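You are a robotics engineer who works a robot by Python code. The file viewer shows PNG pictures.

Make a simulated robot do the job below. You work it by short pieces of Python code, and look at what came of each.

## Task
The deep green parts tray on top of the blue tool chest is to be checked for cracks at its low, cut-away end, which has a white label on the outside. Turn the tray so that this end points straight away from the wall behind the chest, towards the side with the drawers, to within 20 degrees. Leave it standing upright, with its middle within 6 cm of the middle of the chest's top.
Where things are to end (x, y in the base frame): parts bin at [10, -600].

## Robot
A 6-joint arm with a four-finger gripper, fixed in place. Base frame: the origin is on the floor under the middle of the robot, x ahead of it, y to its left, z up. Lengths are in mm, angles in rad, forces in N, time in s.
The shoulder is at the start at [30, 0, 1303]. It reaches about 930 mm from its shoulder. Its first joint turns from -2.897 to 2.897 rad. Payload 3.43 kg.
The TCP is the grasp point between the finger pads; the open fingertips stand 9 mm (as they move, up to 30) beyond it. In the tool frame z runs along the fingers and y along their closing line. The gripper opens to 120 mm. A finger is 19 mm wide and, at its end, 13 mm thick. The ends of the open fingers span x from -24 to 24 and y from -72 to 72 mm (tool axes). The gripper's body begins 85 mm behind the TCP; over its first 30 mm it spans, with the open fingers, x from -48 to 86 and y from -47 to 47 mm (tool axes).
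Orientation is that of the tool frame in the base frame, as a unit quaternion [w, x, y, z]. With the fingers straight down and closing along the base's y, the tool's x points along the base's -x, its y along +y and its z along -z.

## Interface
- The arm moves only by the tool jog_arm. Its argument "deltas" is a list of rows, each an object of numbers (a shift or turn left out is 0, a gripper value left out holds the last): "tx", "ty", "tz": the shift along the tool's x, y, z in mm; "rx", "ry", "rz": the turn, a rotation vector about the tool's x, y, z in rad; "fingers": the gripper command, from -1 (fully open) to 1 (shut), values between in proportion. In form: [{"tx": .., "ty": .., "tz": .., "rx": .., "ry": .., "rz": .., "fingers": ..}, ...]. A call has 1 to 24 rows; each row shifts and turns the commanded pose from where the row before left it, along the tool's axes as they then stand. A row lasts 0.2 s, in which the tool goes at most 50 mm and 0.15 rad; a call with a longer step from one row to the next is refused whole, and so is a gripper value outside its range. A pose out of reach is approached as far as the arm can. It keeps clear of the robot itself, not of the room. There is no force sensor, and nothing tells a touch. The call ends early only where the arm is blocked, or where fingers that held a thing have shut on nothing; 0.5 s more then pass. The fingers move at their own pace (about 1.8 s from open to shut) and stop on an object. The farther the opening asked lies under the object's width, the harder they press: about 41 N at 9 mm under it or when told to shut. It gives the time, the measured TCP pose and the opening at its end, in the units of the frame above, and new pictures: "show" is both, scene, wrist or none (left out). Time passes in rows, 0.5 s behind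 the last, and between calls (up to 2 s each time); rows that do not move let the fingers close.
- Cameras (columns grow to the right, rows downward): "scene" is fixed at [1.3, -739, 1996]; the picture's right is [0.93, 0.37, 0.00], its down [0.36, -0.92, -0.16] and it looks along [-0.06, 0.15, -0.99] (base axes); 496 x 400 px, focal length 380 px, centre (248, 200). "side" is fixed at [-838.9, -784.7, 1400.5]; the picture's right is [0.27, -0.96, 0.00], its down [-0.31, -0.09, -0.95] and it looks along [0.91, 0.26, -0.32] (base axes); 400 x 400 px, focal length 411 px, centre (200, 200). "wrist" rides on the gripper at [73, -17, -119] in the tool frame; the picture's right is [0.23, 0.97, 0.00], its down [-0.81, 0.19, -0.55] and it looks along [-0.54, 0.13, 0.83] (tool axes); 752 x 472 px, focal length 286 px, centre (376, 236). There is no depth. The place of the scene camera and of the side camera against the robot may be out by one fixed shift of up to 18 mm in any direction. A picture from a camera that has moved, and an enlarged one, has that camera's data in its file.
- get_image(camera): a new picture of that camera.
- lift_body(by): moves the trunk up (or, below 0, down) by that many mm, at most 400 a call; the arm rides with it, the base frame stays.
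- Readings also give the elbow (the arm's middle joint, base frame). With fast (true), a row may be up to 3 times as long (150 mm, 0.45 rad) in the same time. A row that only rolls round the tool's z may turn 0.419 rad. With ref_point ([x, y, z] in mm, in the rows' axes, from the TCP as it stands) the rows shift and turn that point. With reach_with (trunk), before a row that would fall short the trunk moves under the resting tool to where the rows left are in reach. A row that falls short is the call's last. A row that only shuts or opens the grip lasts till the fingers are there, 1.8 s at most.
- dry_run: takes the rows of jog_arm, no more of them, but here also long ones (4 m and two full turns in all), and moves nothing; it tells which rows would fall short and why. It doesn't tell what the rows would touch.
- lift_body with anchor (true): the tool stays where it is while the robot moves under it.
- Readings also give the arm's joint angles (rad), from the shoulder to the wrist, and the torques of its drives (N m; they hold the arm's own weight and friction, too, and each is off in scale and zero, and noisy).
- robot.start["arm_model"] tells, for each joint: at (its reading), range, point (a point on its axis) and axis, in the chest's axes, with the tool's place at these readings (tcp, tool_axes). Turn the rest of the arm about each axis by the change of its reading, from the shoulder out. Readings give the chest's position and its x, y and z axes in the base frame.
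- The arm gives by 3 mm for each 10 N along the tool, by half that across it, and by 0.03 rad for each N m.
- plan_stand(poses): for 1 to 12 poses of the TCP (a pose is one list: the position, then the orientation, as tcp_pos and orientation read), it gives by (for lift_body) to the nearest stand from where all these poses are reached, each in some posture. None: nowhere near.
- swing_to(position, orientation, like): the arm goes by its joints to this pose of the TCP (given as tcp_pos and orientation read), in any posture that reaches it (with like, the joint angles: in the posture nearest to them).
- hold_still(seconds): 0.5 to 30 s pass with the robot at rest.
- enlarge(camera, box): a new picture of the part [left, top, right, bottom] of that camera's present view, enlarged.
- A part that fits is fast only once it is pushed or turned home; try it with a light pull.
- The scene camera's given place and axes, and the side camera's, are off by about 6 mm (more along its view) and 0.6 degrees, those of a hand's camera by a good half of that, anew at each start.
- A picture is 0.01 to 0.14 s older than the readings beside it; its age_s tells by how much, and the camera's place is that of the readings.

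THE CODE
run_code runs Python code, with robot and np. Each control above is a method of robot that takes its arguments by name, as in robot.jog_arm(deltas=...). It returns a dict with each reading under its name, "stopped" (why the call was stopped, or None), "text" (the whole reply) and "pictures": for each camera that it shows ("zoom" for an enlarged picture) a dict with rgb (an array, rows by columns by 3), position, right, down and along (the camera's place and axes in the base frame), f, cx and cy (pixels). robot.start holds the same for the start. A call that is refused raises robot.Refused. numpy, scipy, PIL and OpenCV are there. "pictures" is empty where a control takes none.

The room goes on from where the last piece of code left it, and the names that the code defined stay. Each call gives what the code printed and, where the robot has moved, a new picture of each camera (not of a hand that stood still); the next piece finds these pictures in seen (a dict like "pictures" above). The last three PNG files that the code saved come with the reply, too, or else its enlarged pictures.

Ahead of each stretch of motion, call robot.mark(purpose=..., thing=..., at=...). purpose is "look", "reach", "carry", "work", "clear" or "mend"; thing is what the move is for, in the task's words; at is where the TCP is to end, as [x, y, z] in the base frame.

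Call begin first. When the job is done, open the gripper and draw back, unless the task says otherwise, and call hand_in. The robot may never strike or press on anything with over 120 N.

Request:
begin()

```text
The code runs in /workdir/runs/start0.
time: 0.0
tcp_pos: [-275.2, -343.5, 1262.2]
orientation: [0.0, -0.001, 1.0, 0.001]
finger_gap: 119.7
joint angles: [2.297, 0.335, 0.0, 1.705, 0.0, 1.101, -2.297]
joint torques: [0.69, -14.61, 0.37, -7.71, 0.12, -0.09, 0.36]
elbow: [-69.6, -114.9, 1624.0]
trunk travel left (down, up): [-214.0, 226.0]
chest position: [-0.3, 0.2, 1304.0]
chest axes: [[1.0, 0.0004, 0.0], [-0.0004, 1.0, 0.0], [0.0, 0.0, 1.0]]
at 0 s; pictures: scene, wrist, side
```

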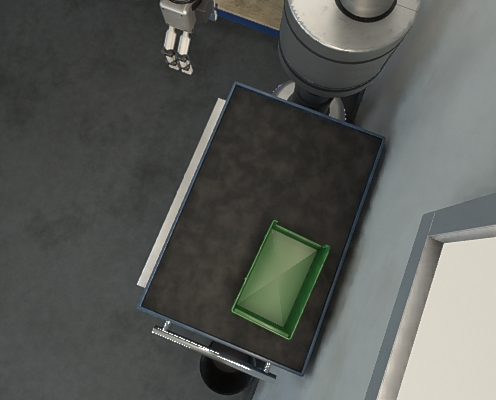

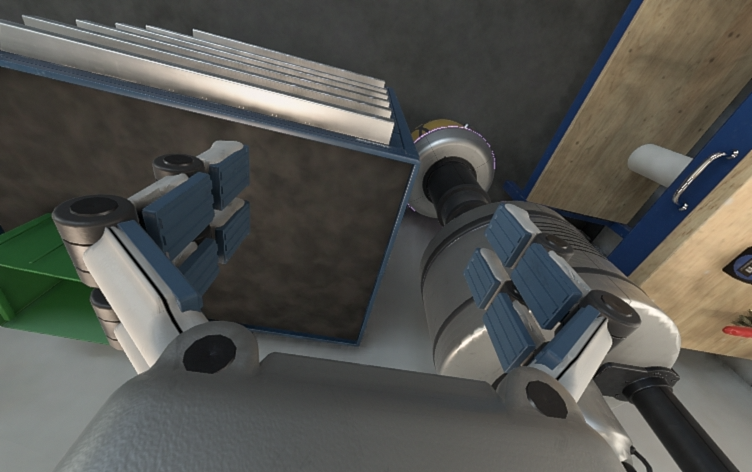

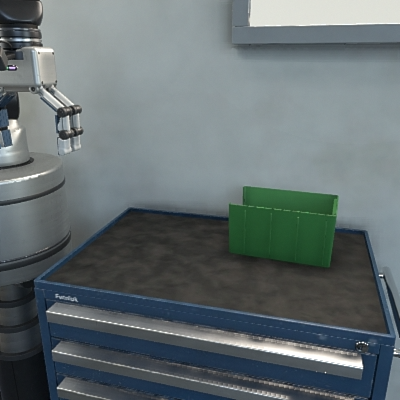

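```python
import json
s=robot.start
for k,v in s.items():
    if k!='pictures': print(k, v)
for k,p in s['pictures'].items():
    print(k,{a:b for a,b in p.items() if a!='rgb'})
from PIL import Image
z1=robot.enlarge(camera='scene',box=[215,205,345,350])
z2=robot.enlarge(camera='side',box=[215,165,355,285])
for z in (z1,z2):
    p=z['pictures']['zoom']; print({a:b for a,b in p.items() if a!='rgb'}, p['rgb'].shape)
```

```text
stopped None
text time: 0.0
tcp_pos: [-275.2, -343.5, 1262.2]
orientation: [0.0, -0.001, 1.0, 0.001]
finger_gap: 119.7
joint angles: [2.297, 0.335, 0.0, 1.705, 0.0, 1.101, -2.297]
joint torques: [0.69, -14.61, 0.37, -7.71, 0.12, -0.09, 0.36]
elbow: [-69.6, -114.9, 1624.0]
trunk travel left (down, up): [-214.0, 226.0]
chest position: [-0.3, 0.2, 1304.0]
chest axes: [[1.0, 0.0004, 0.0], [-0.0004, 1.0, 0.0], [0.0, 0.0, 1.0]]
time 0.0
tcp_pos [-275.2, -343.5, 1262.2]
orientation [0.0, -0.001, 1.0, 0.001]
finger_gap 119.7
joint angles [2.297, 0.335, 0.0, 1.705, 0.0, 1.101, -2.297]
joint torques [0.69, -14.61, 0.37, -7.71, 0.12, -0.09, 0.36]
elbow [-69.6, -114.9, 1624.0]
trunk travel left (down, up) [-214.0, 226.0]
chest position [-0.3, 0.2, 1304.0]
chest axes [[1.0, 0.0004, 0.0], [-0.0004, 1.0, 0.0], [0.0, 0.0, 1.0]]
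arm_model {'at': [2.29616, 0.33563, 0.0, 1.70466, -0.00087, 1.102, -2.2965], 'range': [[-2.86234, 2.86234], [-1.46608, 2.05949], [0.0, 0.0], [0.03491, 2.56563], [-2.86234, 2.86234], [-2.00713, 2.00713], [-3.00197, 3.00197]], 'point': [[30.0, 0.0, -163.7], [30.0, 0.0, 0.0], [6.8, -26.1, 100.2], [-70.4, -113.3, 321.7], [-143.3, -195.5, 307.4], [-274.6, -343.6, 207.0], [-274.7, -343.6, 137.0]], 'axis': [[0.0, 0.0, -1.0], [0.7483, -0.6634, 0.0], [0.0, 0.0, 0.0], [0.7483, -0.6634, 0.0], [-0.5916, -0.6673, -0.4525], [0.7485, -0.6631, -0.0008], [-0.0001, 0.0011, -1.0]], 'slides': [False, False, False, False, False, False, False], 'tcp': [-274.7, -343.4, -41.0], 'tool_axes': [[-1.0, -0.0007, 0.0001], [-0.0007, 1.0, 0.0011], [-0.0001, 0.0011, -1.0]]}
scene {'position': array([ 1.300e+00, -7.390e+02,  1.996e+03]), 'right': array([0.9305, 0.3662, 0.    ]), 'down': array([ 0.3613, -0.9181, -0.1628]), 'along': array([-0.0596,  0.1515, -0.9867]), 'f': 380.5, 'cx': 248.0, 'cy': 200.0, 'age_s': 0.063}
wrist {'position': array([-346.4, -360.8, 1381. ]), 'right': array([-2.305e-01,  9.731e-01, -8.000e-04]), 'down': array([0.8107, 0.1924, 0.5529]), 'along': array([ 0.5382,  0.1268, -0.8332]), 'f': 285.5, 'cx': 376.0, 'cy': 236.0, 'age_s': 0.04}
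side {'position': array([-838.9, -784.7, 1400.5]), 'right': array([ 0.272 , -0.9623,  0.    ]), 'down': array([-0.3052, -0.0863, -0.9484]), 'along': array([ 0.9126,  0.258 , -0.3172]), 'f': 410.9, 'cx': 200.0, 'cy': 200.0, 'age_s': 0.065}
{'position': array([ 1.300e+00, -7.390e+02,  1.996e+03]), 'right': array([0.9305, 0.3662, 0.    ]), 'down': array([ 0.3613, -0.9181, -0.1628]), 'along': array([-0.0596,  0.1515, -0.9867]), 'f': 1049.7, 'cx': 159.7, 'cy': -13.8, 'age_s': 0.063} (400, 496, 3)
{'position': array([-838.9, -784.7, 1400.5]), 'right': array([ 0.272 , -0.9623,  0.    ]), 'down': array([-0.3052, -0.0863, -0.9484]), 'along': array([ 0.9126,  0.258 , -0.3172]), 'f': 1174.1, 'cx': -42.9, 'cy': 128.6, 'age_s': 0.065} (400, 400, 3)
at 0 s; pictures: 002_zoom.png, 003_zoom.png
```

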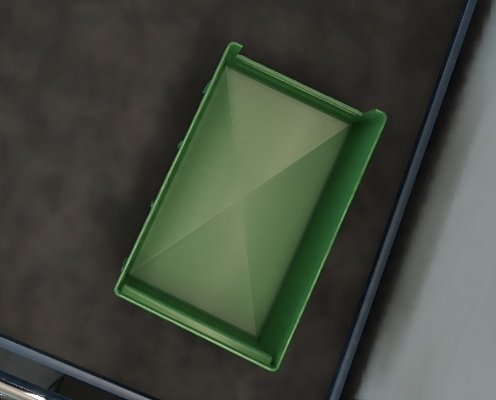

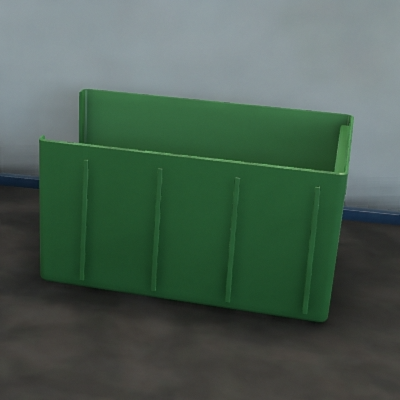

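```python
def ray(p,u,v):
    d=np.array(p['along'])+np.array(p['right'])*(u-p['cx'])/p['f']+np.array(p['down'])*(v-p['cy'])/p['f']
    return np.array(p['position'],float), d/np.linalg.norm(d)
def tri(*rs):
    A=np.zeros((3,3));b=np.zeros(3)
    for o,d in rs:
        M=np.eye(3)-np.outer(d,d);A+=M;b+=M@o
    x=np.linalg.solve(A,b)
    return x.round(1),[round(float(np.linalg.norm(np.cross(x-o,d))),1) for o,d in rs]
def onz(r,z):
    o,d=r;return (o+d*(z-o[2])/d[2]).round(1)
def proj(p,X):
    d=np.array(X,float)-p['position'];w=d@p['along']
    return np.array([p['cx']+p['f']*(d@p['right'])/w,p['cy']+p['f']*(d@p['down'])/w])
a=z1['pictures']['zoom'];b=z2['pictures']['zoom']
for n,u,v in [('front -x',(232,43),(41,139)),('front +x',(385,113),(81,90)),('back -x',(115,292),(346,175)),('back +x',(276,371),(353,115))]:
    print(n,tri(ray(a,*u),ray(b,*v)))
S=s['pictures']['scene'];D=s['pictures']['side'];W=s['pictures']['wrist']
for n,u,v in [('-x +y',(235,83),(35,281)),('+x +y',(385,138),(130,208)),('-x -y',(138,308),(396,339)),('+x -y',(304,375),(367,231))]:
    print(n,tri(ray(S,*u),ray(D,*v)))
print(tri(ray(S,235,83),ray(D,35,281),ray(W,418,160)),tri(ray(S,385,138),ray(D,130,208),ray(W,360,346)))
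z3=robot.enlarge(camera='wrist',box=[0,190,160,360])
z4=robot.enlarge(camera='scene',box=[262,210,342,270])
z5=robot.enlarge(camera='scene',box=[222,290,302,350])
```

```text
front -x (array([  21.9, -617.4, 1098.4]), [7.1, 7.1])
front +x (array([ 164.2, -624.8, 1098.5]), [8.0, 8.0])
back -x (array([   6.7, -846.3, 1098.6]), [6.8, 6.8])
back +x (array([ 151.9, -855.8, 1100.3]), [6.8, 6.8])
-x +y (array([-222.3, -273.7,  980.6]), [8.5, 8.5])
+x +y (array([ 227.9, -272.8,  982.4]), [8.8, 8.8])
-x -y (array([-219.9, -943.2,  981.1]), [6.9, 6.9])
+x -y (array([ 233.4, -939.9,  984.6]), [5.6, 5.6])
(array([-224.4, -272.6,  979.5]), [9.8, 7.7, 4.1]) (array([ 228.8, -268.1,  975.6]), [10.5, 9.7, 7.5])
at 0 s; pictures: 004_zoom.png, 005_zoom.png, 006_zoom.png
```

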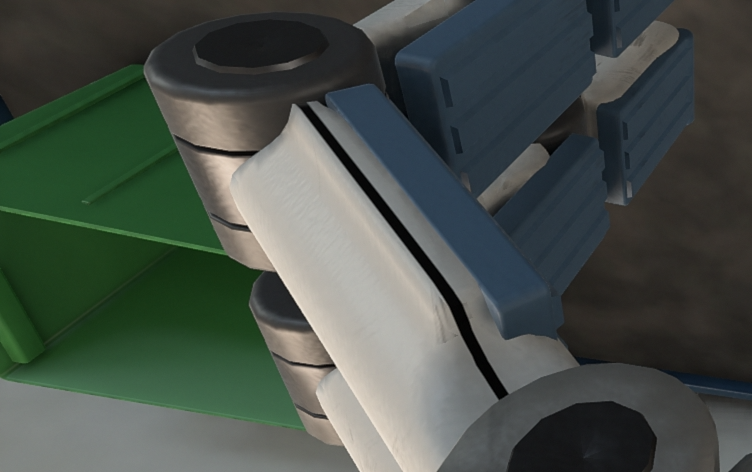

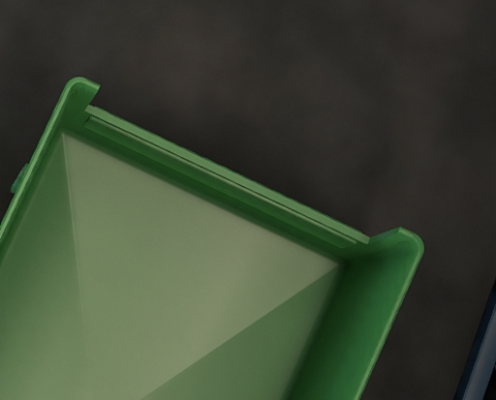

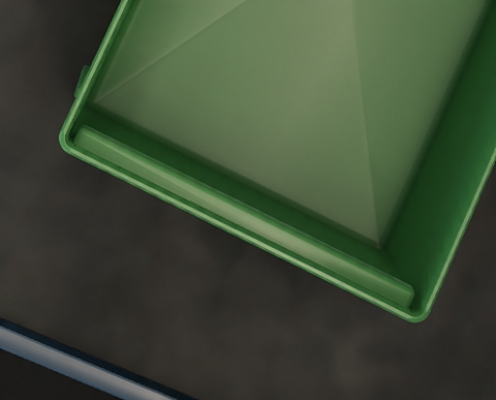

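```python
from scipy.spatial.transform import Rotation as R
print('frame',tri(ray(S,423,214),ray(D,233,27)),tri(ray(S,423,214),ray(D,233,43)))
def onplane(r,p0,n):
    o,d=r;return (o+d*((np.array(p0)-o)@n)/(d@n)).round(1)
yaw=np.radians(86.6);L=np.array([np.cos(yaw),np.sin(yaw),0]);N=np.array([L[1],-L[0],0])
for uv in [(41,141),(86,161),(160,169),(237,178),(317,187),(346,175),(42,278),(326,321)]:
    print(uv,onplane(ray(b,*uv),[14,-732,1098],N))
def Rt(yaw,tilt):
    h=np.array([np.cos(yaw),np.sin(yaw),0]);up=np.array([0,0,1.])
    z=-up*np.cos(tilt)-h*np.sin(tilt);x=h*np.cos(tilt)-up*np.sin(tilt)
    return R.from_matrix(np.c_[x,np.cross(z,x),z])
def q(r):
    x=r.as_quat();return [float(x[3]),*map(float,x[:3])]
def rq(o): return R.from_quat([*o[1:],o[0]])
for fw,t in [(0,20),(0,24),(55,10),(55,14)]:
    g=np.array([158,-740,1075])+L*fw
    e=np.array([10-fw,-528,1075])
    r=robot.plan_stand(poses=[[*map(float,g),*q(Rt(yaw,np.radians(t)))],[*map(float,g+[0,0,70]),*q(Rt(yaw,np.radians(t)))],[*map(float,e),*q(Rt(np.pi,np.radians(t)))]])
    print(fw,t,r['text'])
z=robot.enlarge(camera='side',box=[0,30,130,160])
z=robot.enlarge(camera='scene',box=[280,100,496,400])
```

```text
frame (array([ 199. , -581.3, 1478.9]), [8.5, 8.5]) (array([ 212.7, -575.5, 1444.8]), [4.6, 4.6])
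(41, 141) [  21.2 -610.3 1097.5]
(86, 161) [  19.1 -646.9 1085.1]
(160, 169) [  15.6 -704.8 1085.5]
(237, 178) [  12.2 -762.7 1085.4]
(317, 187) [   8.8 -820.4 1085.6]
(346, 175) [   7.6 -839.5 1097.4]
(42, 278) [  21.  -613.9  979. ]
(326, 321) [   7.8 -836.9  978.4]
0 20 by: None
0 24 by: None
55 10 by: None
55 14 by: 0.0
at 0 s; pictures: scene, wrist, side, 011_zoom.png, 012_zoom.png
```

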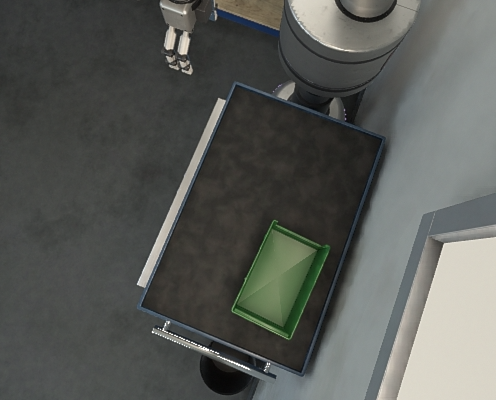

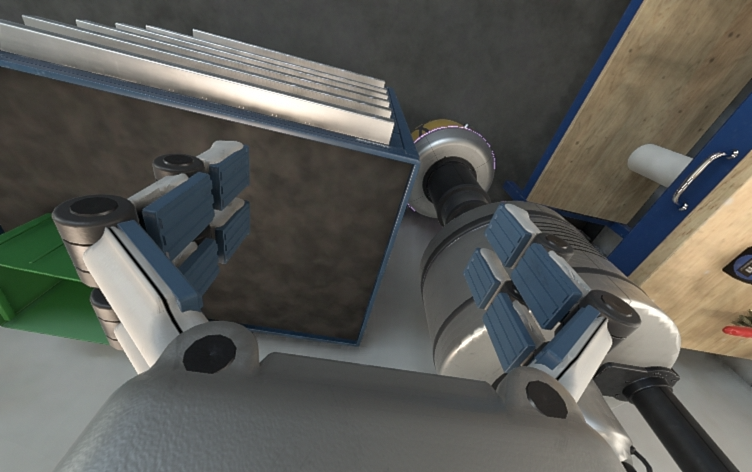

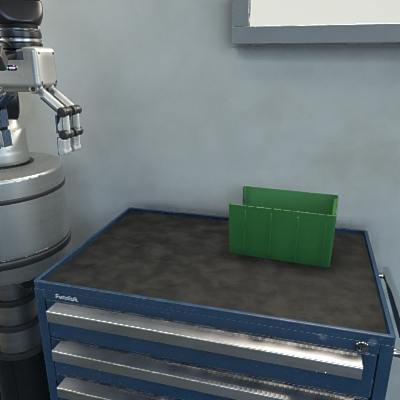

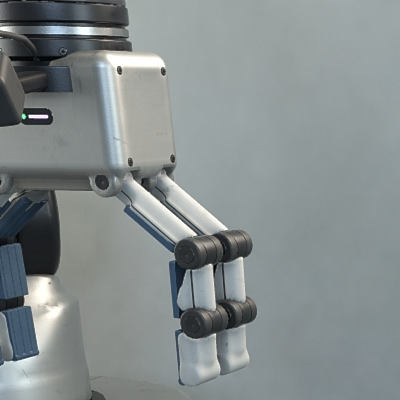

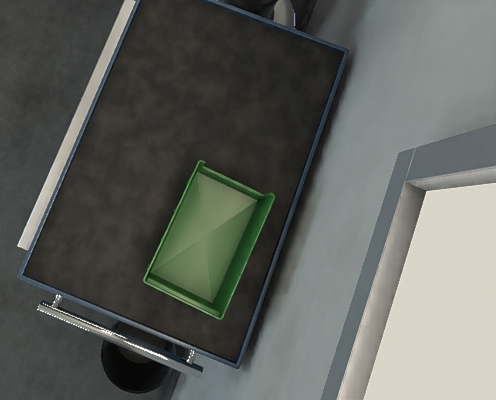

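```python
za=robot.enlarge(camera='scene',box=[190,320,290,400])
zb=robot.enlarge(camera='side',box=[215,0,315,100])
zc=robot.enlarge(camera='wrist',box=[340,150,640,350])
def rows(p0,r0,wps,step=40,astep=0.12):
    out=[];p=np.array(p0,float);r=r0
    for p1,r1,f in wps:
        p1=np.array(p1,float);dv=(r.inv()*r1).as_rotvec()
        n=max(1,int(np.ceil(max(np.linalg.norm(p1-p)/step,np.linalg.norm(dv)/astep))))
        dp=(p1-p)/n
        for i in range(n):
            t=r.inv().apply(dp);d=dict(zip(['tx','ty','tz','rx','ry','rz'],map(float,[*t,*(dv/n)])))
            if f is not None:d['fingers']=f
            out.append(d);r=r*R.from_rotvec(dv/n)
        p=p1
    return out
T=np.radians(20)
g=np.array([160,-684,1075.]);Rg=Rt(yaw,T);pre=g-Rg.apply([0,0,70])
wp=[(pre,Rg,0),(g,Rg,0),(g+[0,0,30],Rg,0),([-48,-528,1105],Rt(np.pi,T),0),([-48,-528,1075],Rt(np.pi,T),0)]
print(pre,robot.dry_run(deltas=rows(s['tcp_pos'],rq(s['orientation']),wp,step=150,astep=0.4))['text'])
```

```text
[ 161.41987821 -660.10073097 1140.77848346] every row is in reach
at 0 s; pictures: scene, wrist, side, 014_zoom.png, 015_zoom.png, 016_zoom.png
```

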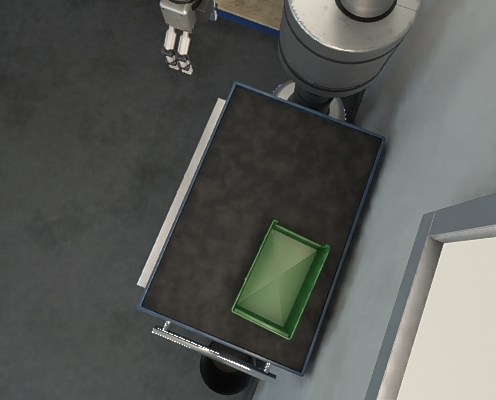

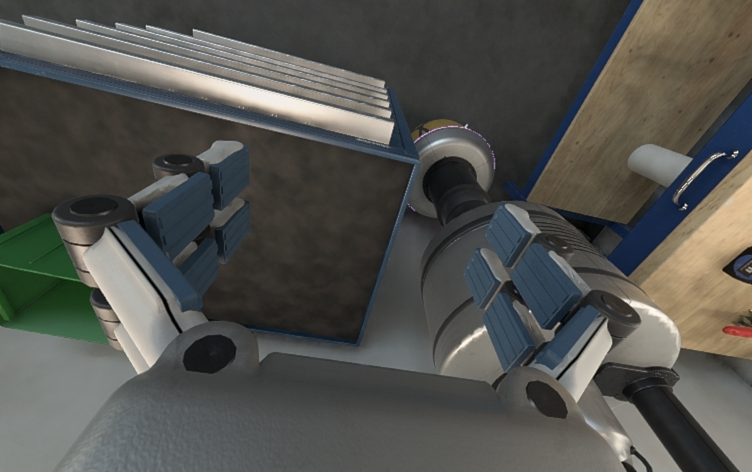

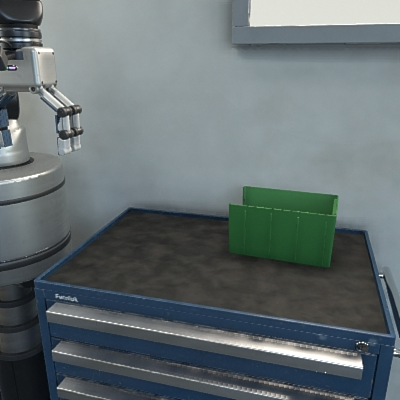

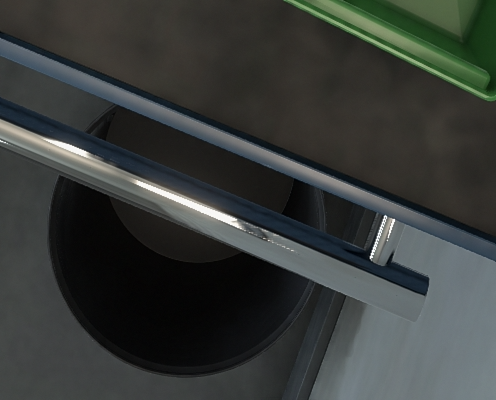

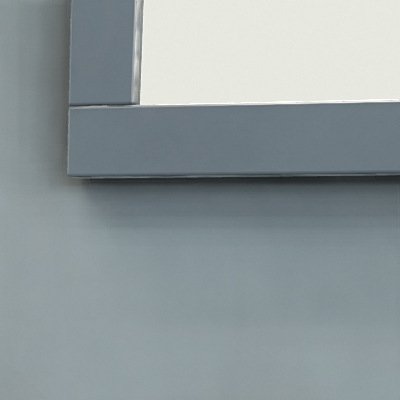

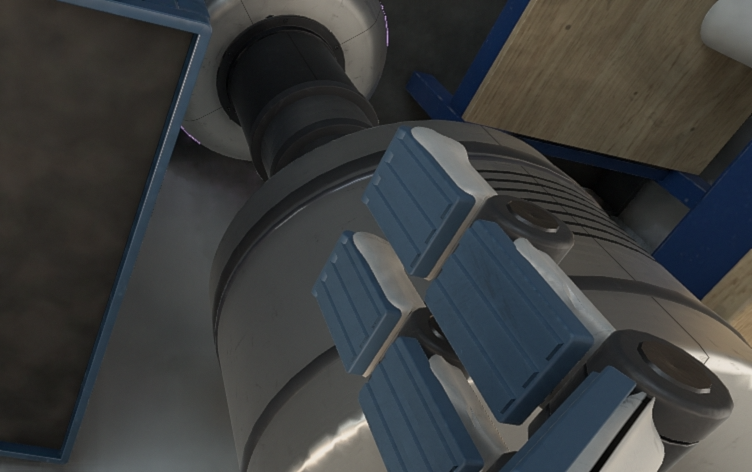

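```python
A=za['pictures']['zoom']
for uv in [(282,398),(317,290),(308,398),(345,298)]:
    print(uv,onz(ray(A,*uv),0),onz(ray(A,*uv),80))
Z=z['pictures']['zoom'];B=zb['pictures']['zoom']
print(tri(ray(Z,398,153),ray(B,69,177)),tri(ray(Z,415,149),ray(B,69,106)),tri(ray(Z,406,181),ray(B,136,104)))
print(onz(ray(Z,426,190),1490))
```

```text
(282, 398) [  237.9 -1355.6     0. ] [  228.5 -1330.9    80. ]
(317, 290) [  233.6 -1249.6     0. ] [  224.3 -1229.1    80. ]
(308, 398) [  261.8 -1346.2     0. ] [  251.4 -1321.9    80. ]
(345, 298) [  262.2 -1246.3     0. ] [  251.8 -1226.     80. ]
(array([ 213.3, -574.7, 1441.7]), [5.8, 5.8]) (array([ 212.9, -574.8, 1481.4]), [6.7, 6.7]) (array([ 213.9, -612.5, 1482.5]), [4.0, 4.0])
[ 232.4 -619.6 1490. ]
at 0 s; pictures: none, as the robot has not moved
```

```python
w1=np.array([115,-630,1155.])
robot.mark(purpose='reach',thing='green parts tray',at=g.tolist())
rr=rows(s['tcp_pos'],rq(s['orientation']),[(w1,Rg,0.3)],step=38,astep=0.125)
r=robot.jog_arm(deltas=rr);print(len(rr),r['text'])
```

```text
14 time: 3.5
tcp_pos: [114.4, -629.9, 1154.5]
orientation: [0.118, 0.717, 0.676, -0.124]
finger_gap: 41.6
joint angles: [1.407, 0.73, 0.0, 1.442, -0.129, 0.637, 0.316]
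joint torques: [1.19, -21.19, 0.04, -8.68, -0.14, -0.76, 0.34]
elbow: [71.6, -257.7, 1538.1]
joints allow a turn about the tool's z of: [2.618, -3.316]
trunk travel left (down, up): [-214.0, 226.0]
chest position: [-0.7, 0.6, 1304.0]
chest axes: [[1.0, 0.0001, 0.0003], [-0.0001, 1.0, -0.0003], [-0.0003, 0.0003, 1.0]]
at 3 s; pictures: scene, wrist, side
```

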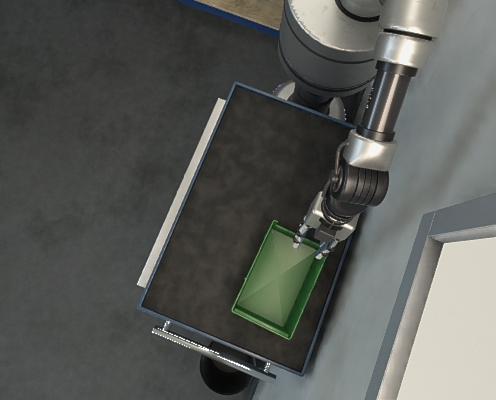

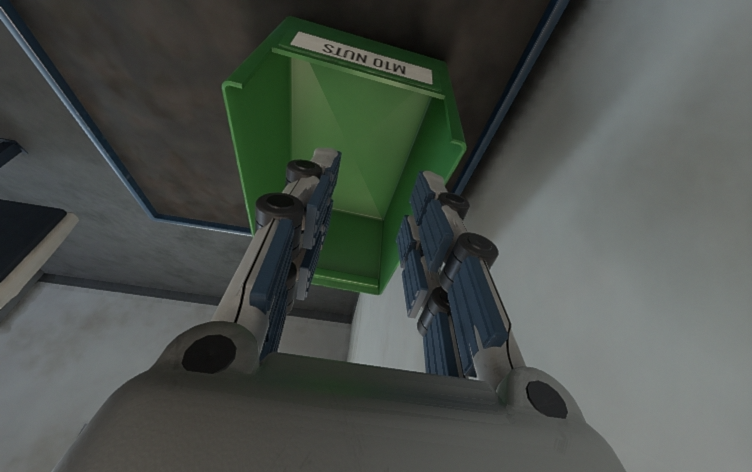

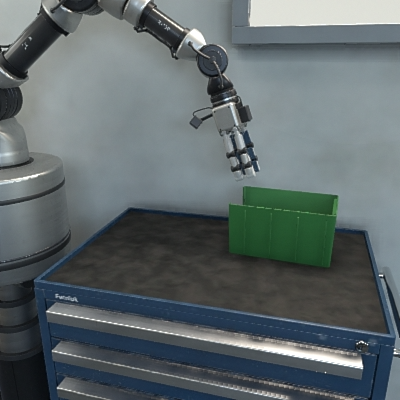

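```python
W1=seen['wrist'];S1=seen['scene'];D1=seen['side']
pts=[('front -x',(232,43),(41,139),(223,82)),('front +x',(385,113),(81,90),(466,144)),('back +x',(276,371),(353,115),(381,294))]
for n,u,v,w in pts:
    print(n,tri(ray(a,*u),ray(b,*v),ray(W1,*w)),onz(ray(W1,*w),1098),onz(ray(W1,*w),1090))
print(tri(ray(W,0,326),ray(W1,381,294)))
print('wrist sides',onz(ray(S1,338,178),1388),onz(ray(S1,387,196),1388))
print(proj(S1,r['tcp_pos']),proj(D1,r['tcp_pos']))
z6=robot.enlarge(camera='scene',box=[265,190,365,270])
z7=robot.enlarge(camera='side',box=[190,110,290,210])
z8=robot.enlarge(camera='wrist',box=[200,0,520,310])
print(proj(z6['pictures']['zoom'],r['tcp_pos']),proj(z7['pictures']['zoom'],r['tcp_pos']))
```

```text
front -x (array([  23.3, -613.5, 1093.6]), [10.2, 6.0, 7.1]) [  26.7 -602.9 1098. ] [  22.4 -607.4 1090. ]
front +x (array([ 165.4, -621.8, 1093.7]), [10.3, 7.1, 6.3]) [ 160.9 -611.8 1098. ] [ 164.  -616.9 1090. ]
back +x (array([ 153.6, -854.7, 1091.2]), [9.1, 9.2, 9.2]) [ 147.2 -820.  1098. ] [ 149.5 -836.5 1090. ]
(array([ 152.6, -858. , 1080.8]), [1.1, 1.1])
wrist sides [  88.2 -557.8 1388. ] [ 172. -557. 1388.]
[313.76099461 235.18974852] [245.88896772 170.47030198]
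[241.89527262 225.7522506 ] [223.5782067  241.86683476]
at 3 s; pictures: 021_zoom.png, 022_zoom.png, 023_zoom.png
```

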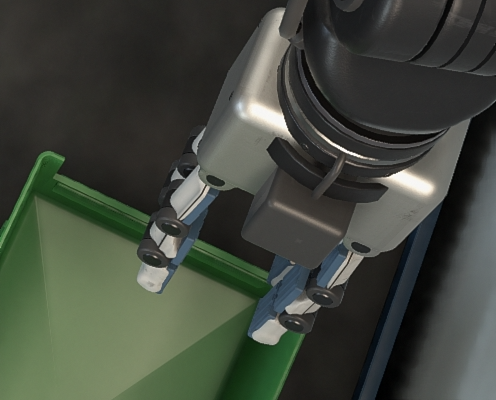

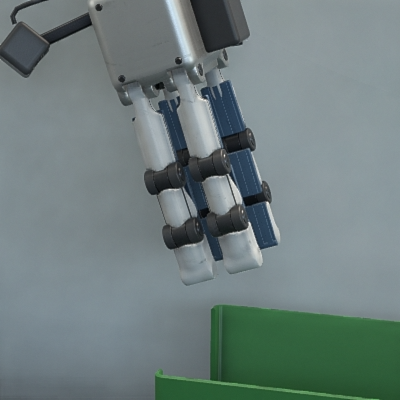

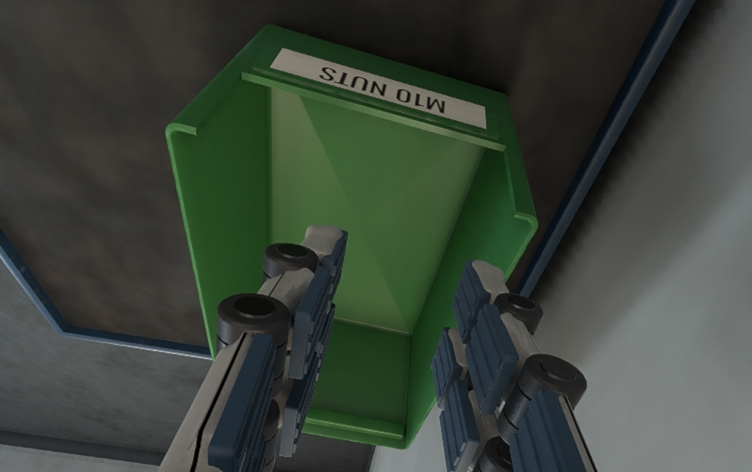

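```python
g=np.array([160.5,-682,1070.])
robot.mark(purpose='reach',thing='green parts tray',at=g.tolist())
rr=rows(r['tcp_pos'],rq(r['orientation']),[([150,-649,1146],Rg,0.3),(g-Rg.apply([0,0,57]),Rg,0.3),(g-Rg.apply([0,0,25]),Rg,0.3),(g,Rg,0.3)],step=45)
r=robot.jog_arm(deltas=rr);print(len(rr),r['text'])
z6=robot.enlarge(camera='scene',box=[275,210,375,290])
z7=robot.enlarge(camera='side',box=[210,135,310,235])
z8=robot.enlarge(camera='wrist',box=[250,100,520,370])
```

```text
4 time: 4.6
tcp_pos: [160.7, -682.4, 1070.4]
orientation: [0.118, 0.717, 0.675, -0.129]
finger_gap: 41.6
joint angles: [1.346, 1.026, 0.0, 1.134, -0.169, 0.649, 0.403]
joint torques: [1.09, -23.12, 0.1, -8.4, -0.11, -0.83, 0.38]
elbow: [103.8, -312.7, 1456.9]
joints allow a turn about the tool's z of: [2.618, -3.316]
trunk travel left (down, up): [-214.0, 226.0]
chest position: [-0.3, -0.1, 1303.9]
chest axes: [[1.0, 0.0, 0.0], [0.0, 1.0, 0.0002], [0.0, -0.0002, 1.0]]
at 5 s; pictures: scene, wrist, side, 025_zoom.png, 026_zoom.png, 027_zoom.png
```

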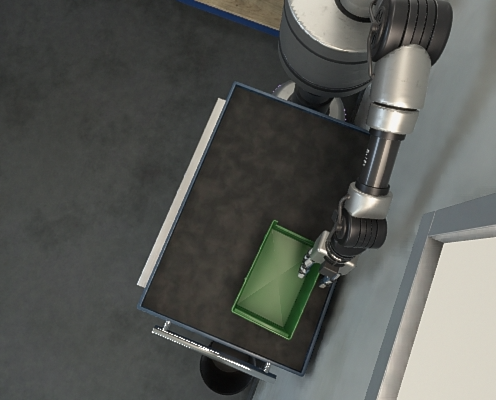

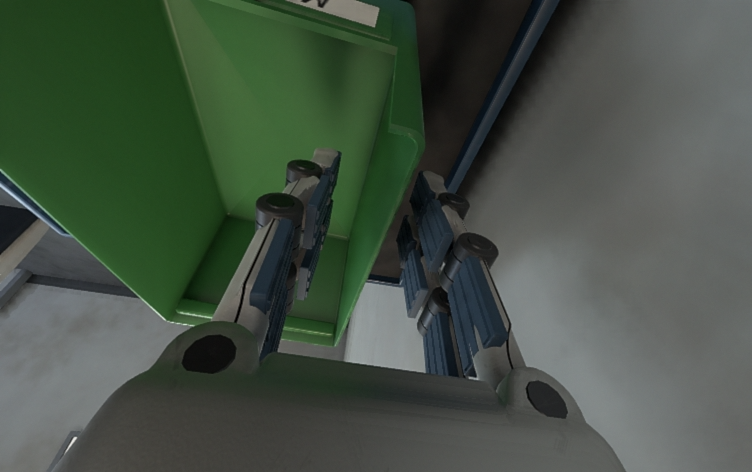

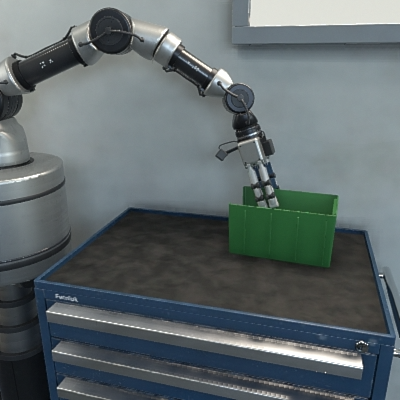

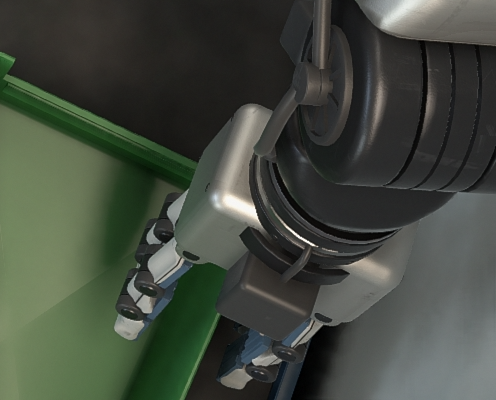

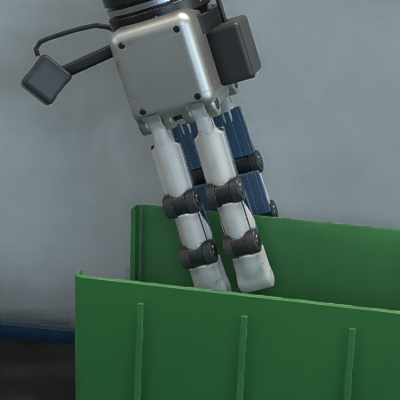

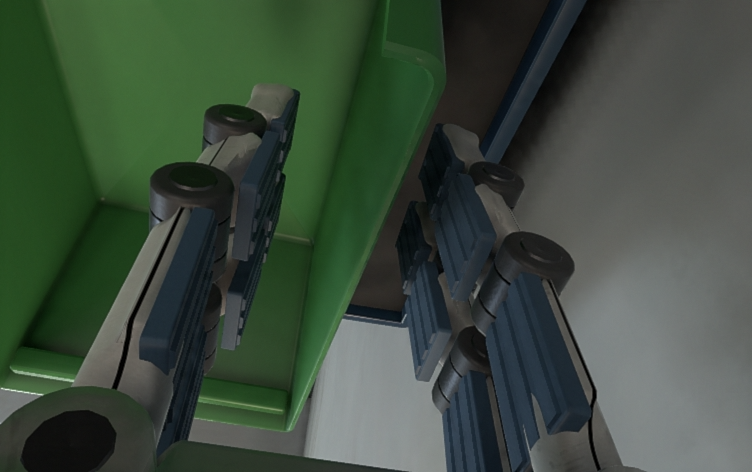

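```python
W2=seen['wrist']
print(tri(ray(W1,466,144),ray(W2,424,142)),tri(ray(W1,381,294),ray(W2,337,346)),onz(ray(W2,167,321),1088),onz(ray(W2,337,346),1088))
robot.mark(purpose='reach',thing='green parts tray',at=g.tolist())
r=robot.jog_arm(deltas=[{'fingers':1}]);print(r['text'])
z6=robot.enlarge(camera='scene',box=[215,205,345,350])
z7=robot.enlarge(camera='side',box=[215,165,355,285])
```

```text
(array([ 166.9, -622.1, 1083.4]), [0.9, 0.9]) (array([ 151.3, -846.2, 1085.6]), [0.5, 0.5]) [   9.8 -829.9 1088. ] [ 151.6 -838.1 1088. ]
time: 5.8
tcp_pos: [160.6, -682.1, 1070.4]
orientation: [0.118, 0.717, 0.675, -0.129]
finger_gap: 2.9
joint angles: [1.346, 1.026, 0.0, 1.136, -0.169, 0.648, 0.403]
joint torques: [0.22, -24.14, 0.6, -8.6, -0.19, -0.76, 0.49]
elbow: [101.9, -315.1, 1455.1]
joints allow a turn about the tool's z of: [2.618, -3.316]
trunk travel left (down, up): [-214.0, 226.0]
chest position: [-0.2, 0.2, 1303.9]
chest axes: [[1.0, 0.0, -0.0001], [0.0, 1.0, 0.0], [0.0001, 0.0, 1.0]]
at 6 s; pictures: scene, wrist, side, 030_zoom.png, 031_zoom.png
```

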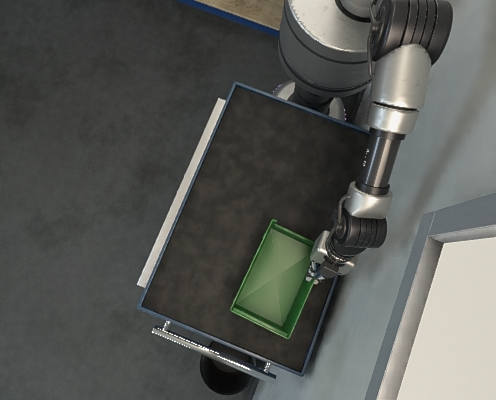

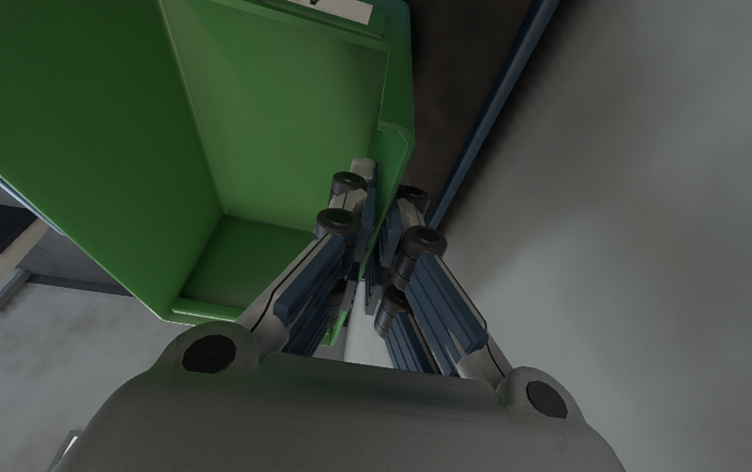

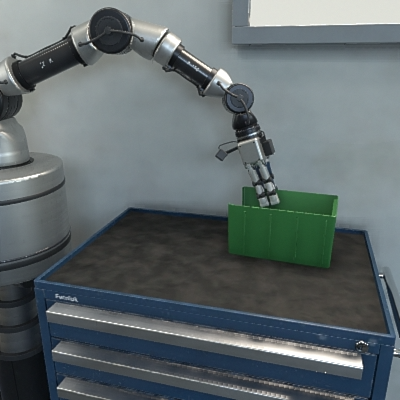

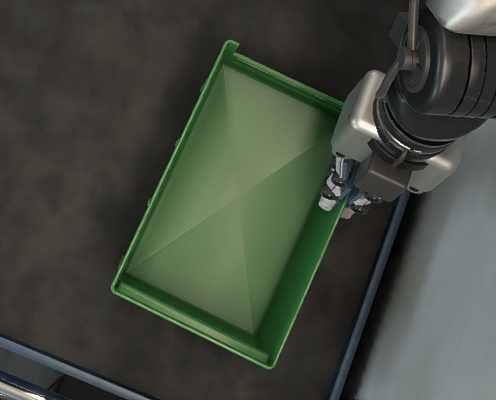

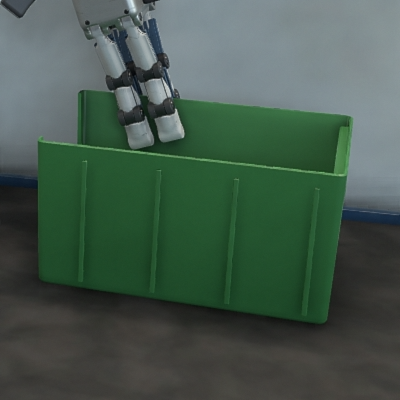

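```python
p0=np.array(r['tcp_pos']);R0=rq(r['orientation'])
c0=np.array([85,-730,p0[2]]);c1=np.array([10,-600,p0[2]]);dth=np.pi-yaw
def pose(u,h):
    Q=R.from_rotvec([0,0,dth*u]);return (c0+(c1-c0)*u+Q.apply(p0-c0)+[0,0,h],Q*R0,1)
wp=[pose(0,12),pose(0.015,28),pose(0.06,35)]+[pose(u,35) for u in np.linspace(0.135,0.9,11)]+[pose(0.965,32),pose(1,22)]
pe,Re,_=pose(1,0);print(pe)
rr=rows(p0,R0,wp,step=45,astep=0.14)
d=robot.dry_run(deltas=rr);print(len(rr),d['text'])
if 'every row' in d['text']:
    robot.mark(purpose='carry',thing='green parts tray',at=pe.tolist())
    r=robot.jog_arm(deltas=rr);print(r['text'])
    z7=robot.enlarge(camera='side',box=[150,160,290,300])
```

```text
[ -42.2992496 -527.3738443 1070.4      ]
16 every row is in reach
time: 9.5
tcp_pos: [-40.3, -527.2, 1105.3]
orientation: [0.179, 0.0, 0.984, -0.007]
finger_gap: 2.9
joint angles: [1.866, 0.801, 0.0, 1.489, 0.421, 0.99, -2.124]
joint torques: [3.04, -7.15, 0.7, -1.39, -2.0, -1.76, 0.22]
elbow: [-51.8, -268.7, 1524.0]
joints allow a turn about the tool's z of: [5.061, -0.873]
trunk travel left (down, up): [-214.0, 226.0]
chest position: [1.3, 1.3, 1304.0]
chest axes: [[1.0, 0.0, -0.0008], [0.0, 1.0, -0.0017], [0.0008, 0.0017, 1.0]]
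at 9 s; pictures: scene, wrist, side, 035_zoom.png
```

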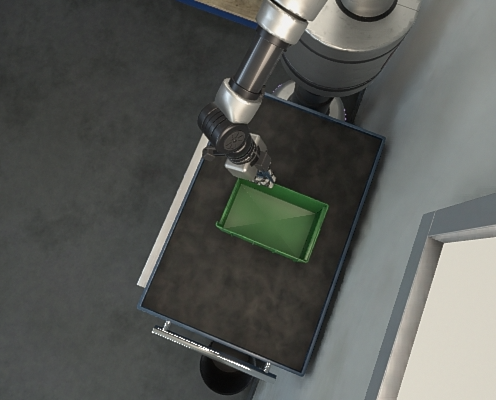

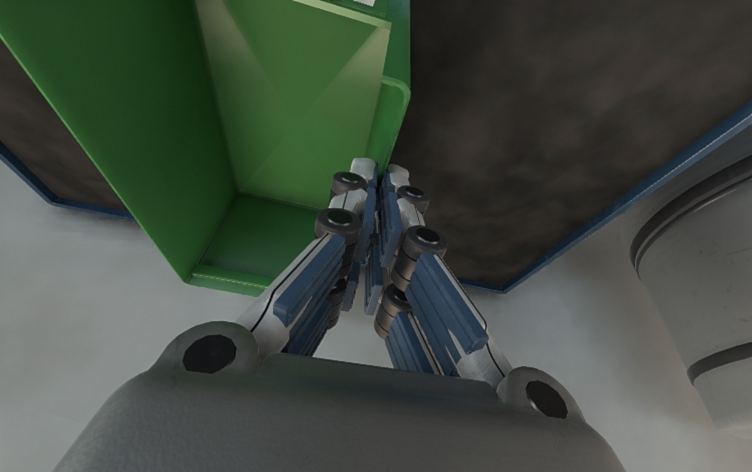

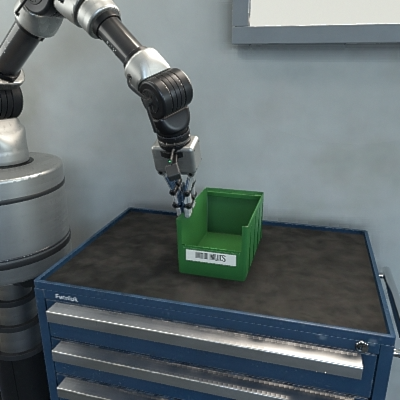

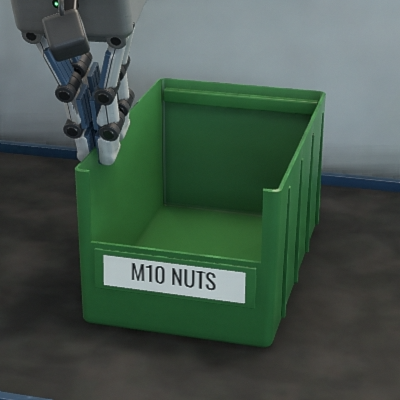

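```python
z6=robot.enlarge(camera='scene',box=[205,165,340,275])
z7=robot.enlarge(camera='side',box=[160,180,226,246])
z8=robot.enlarge(camera='wrist',box=[310,120,460,270])
S2=seen['scene']
cs=[onz(ray(S2,*uv),1098) for uv in [(238,178),(216,226),(308,263),(328,205)]];print(cs,np.mean(cs,0))
```

```text
[array([ -95.1, -559.9, 1098. ]), array([-100.5, -686.8, 1098. ]), array([ 131.5, -688.3, 1098. ]), array([ 129.2, -542.5, 1098. ])] [  16.275 -619.375 1098.   ]
at 9 s; pictures: 037_zoom.png, 038_zoom.png, 039_zoom.png
```

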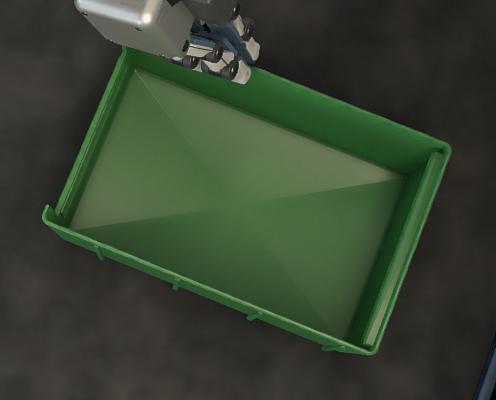

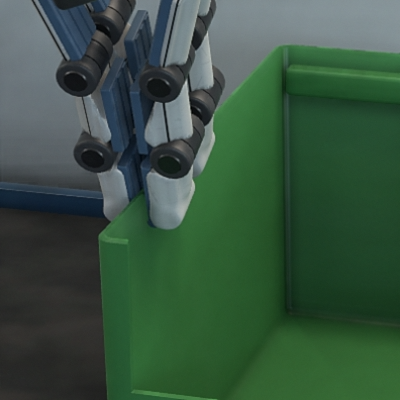

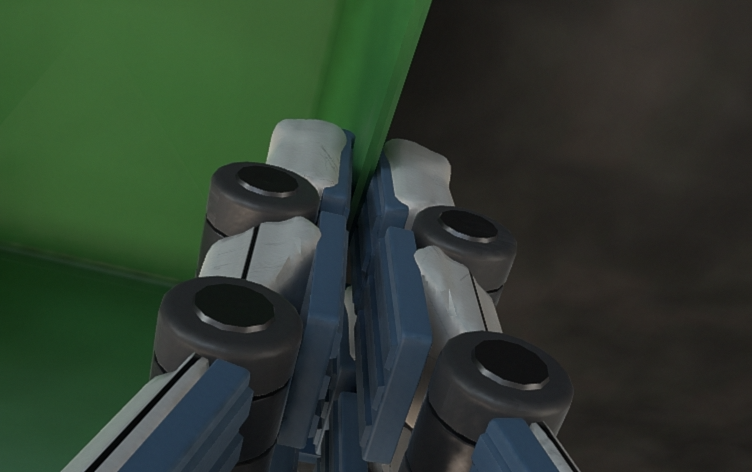

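```python
A=z6['pictures']['zoom'];B=robot.enlarge(camera='side',box=[150,160,290,300])['pictures']['zoom']
cs=[tri(ray(A,*u),ray(B,*v))[0] for u,v in [((43,219),(278,192)),((376,354),(325,93)),((451,147),(162,79))]];print(cs)
if max(abs(c[2]-1098.5) for c in cs)<5:
    pc=np.array([-95,-490,1230.])
    robot.mark(purpose='clear',thing='green parts tray',at=pc.tolist())
    r=robot.jog_arm(deltas=[{'fingers':0.35}]);print(r['text'])
    p=np.array(r['tcp_pos']);Rn=rq(r['orientation'])
    if r['finger_gap']>25:
        r=robot.jog_arm(deltas=rows(p,Rn,[([p[0]-15,p[1],1140],Rn,0.35),(pc,Rn,-1)],step=30));print(r['text'])
z6=robot.enlarge(camera='scene',box=[205,165,340,275])
z7=robot.enlarge(camera='side',box=[150,160,290,300])
```

```text
[array([-101.9, -678.4, 1097.2]), array([ 129.7, -680.3, 1097.8]), array([ 129., -536., 1098.])]
time: 10.3
tcp_pos: [-42.9, -527.2, 1090.6]
orientation: [0.178, 0.001, 0.984, -0.004]
finger_gap: 38.6
joint angles: [1.866, 0.819, 0.0, 1.496, 0.421, 0.972, -2.129]
joint torques: [0.52, -20.62, 0.51, -7.0, 0.69, 0.46, 0.45]
elbow: [-55.2, -271.2, 1515.4]
joints allow a turn about the tool's z of: [5.061, -0.873]
trunk travel left (down, up): [-214.0, 226.0]
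chest position: [-0.0, -0.4, 1303.7]
chest axes: [[1.0, 0.0, 0.0002], [0.0, 1.0, 0.0006], [-0.0002, -0.0006, 1.0]]
time: 11.9
tcp_pos: [-96.1, -489.3, 1231.5]
orientation: [0.175, -0.002, 0.985, -0.007]
finger_gap: 119.5
joint angles: [1.981, 0.572, 0.0, 1.47, 0.347, 1.251, -2.121]
joint torques: [0.24, -18.04, 0.32, -8.46, 0.82, 0.38, 0.45]
elbow: [-57.6, -203.4, 1577.6]
joints allow a turn about the tool's z of: [5.061, -0.873]
trunk travel left (down, up): [-214.0, 226.0]
chest position: [0.3, 0.1, 1303.7]
chest axes: [[1.0, 0.0, 0.0], [0.0, 1.0, 0.0001], [0.0, -0.0001, 1.0]]
at 12 s; pictures: scene, wrist, side, 040_zoom.png, 043_zoom.png, 044_zoom.png
```

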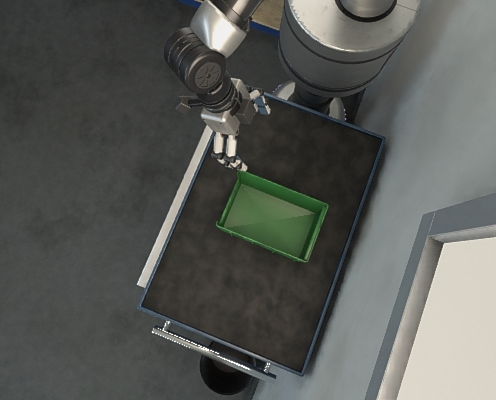

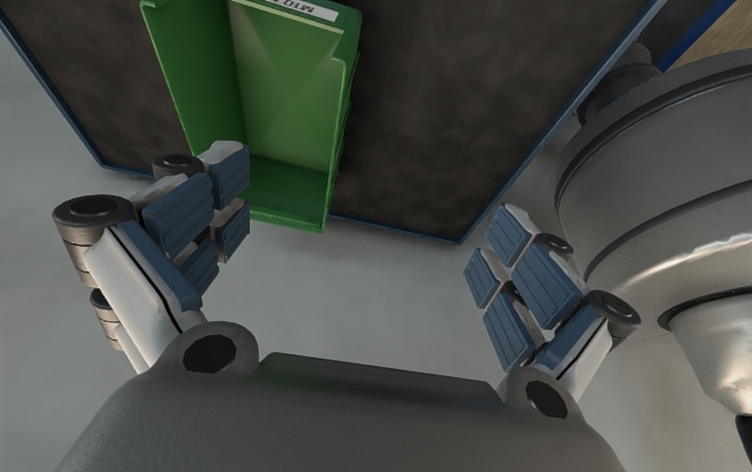

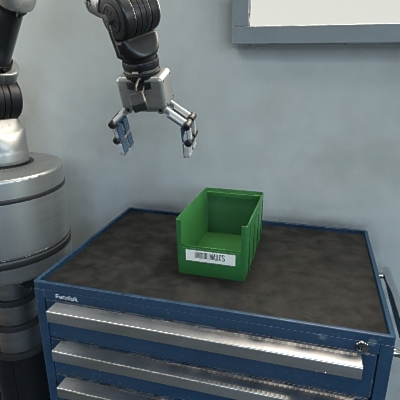

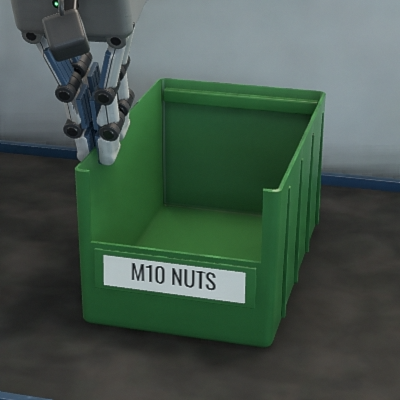

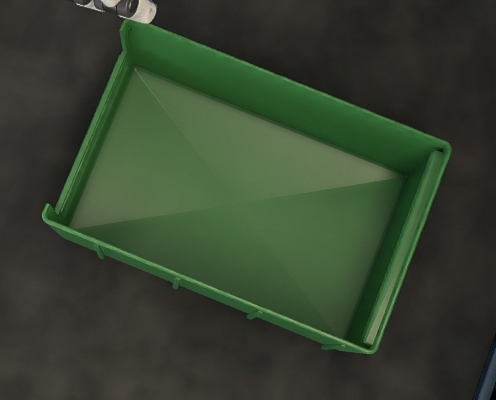

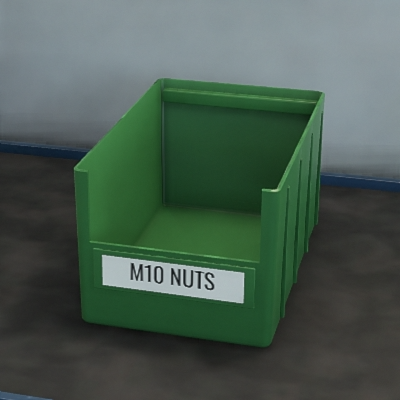

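```python
A=z6['pictures']['zoom'];B=z7['pictures']['zoom']
cs=np.array([tri(ray(A,*u),ray(B,*v))[0] for u,v in [((125,20),(74,167)),((43,218),(276,192)),((376,353),(324,93)),((451,146),(161,79))]]);print(cs,cs.mean(0))
v=cs[:2].mean(0)-cs[2:].mean(0);print(np.degrees(np.arctan2(v[1],v[0])))
```

```text
[[-102.5 -534.1 1099.3]
 [-102.2 -677.4 1097.2]
 [ 129.5 -679.6 1097.8]
 [ 128.7 -535.2 1098. ]] [  13.375 -606.575 1098.075]
179.59154705248844
at 12 s; pictures: none, as the robot has not moved
```

Request:
hand_in()

```text
Handed in.
```

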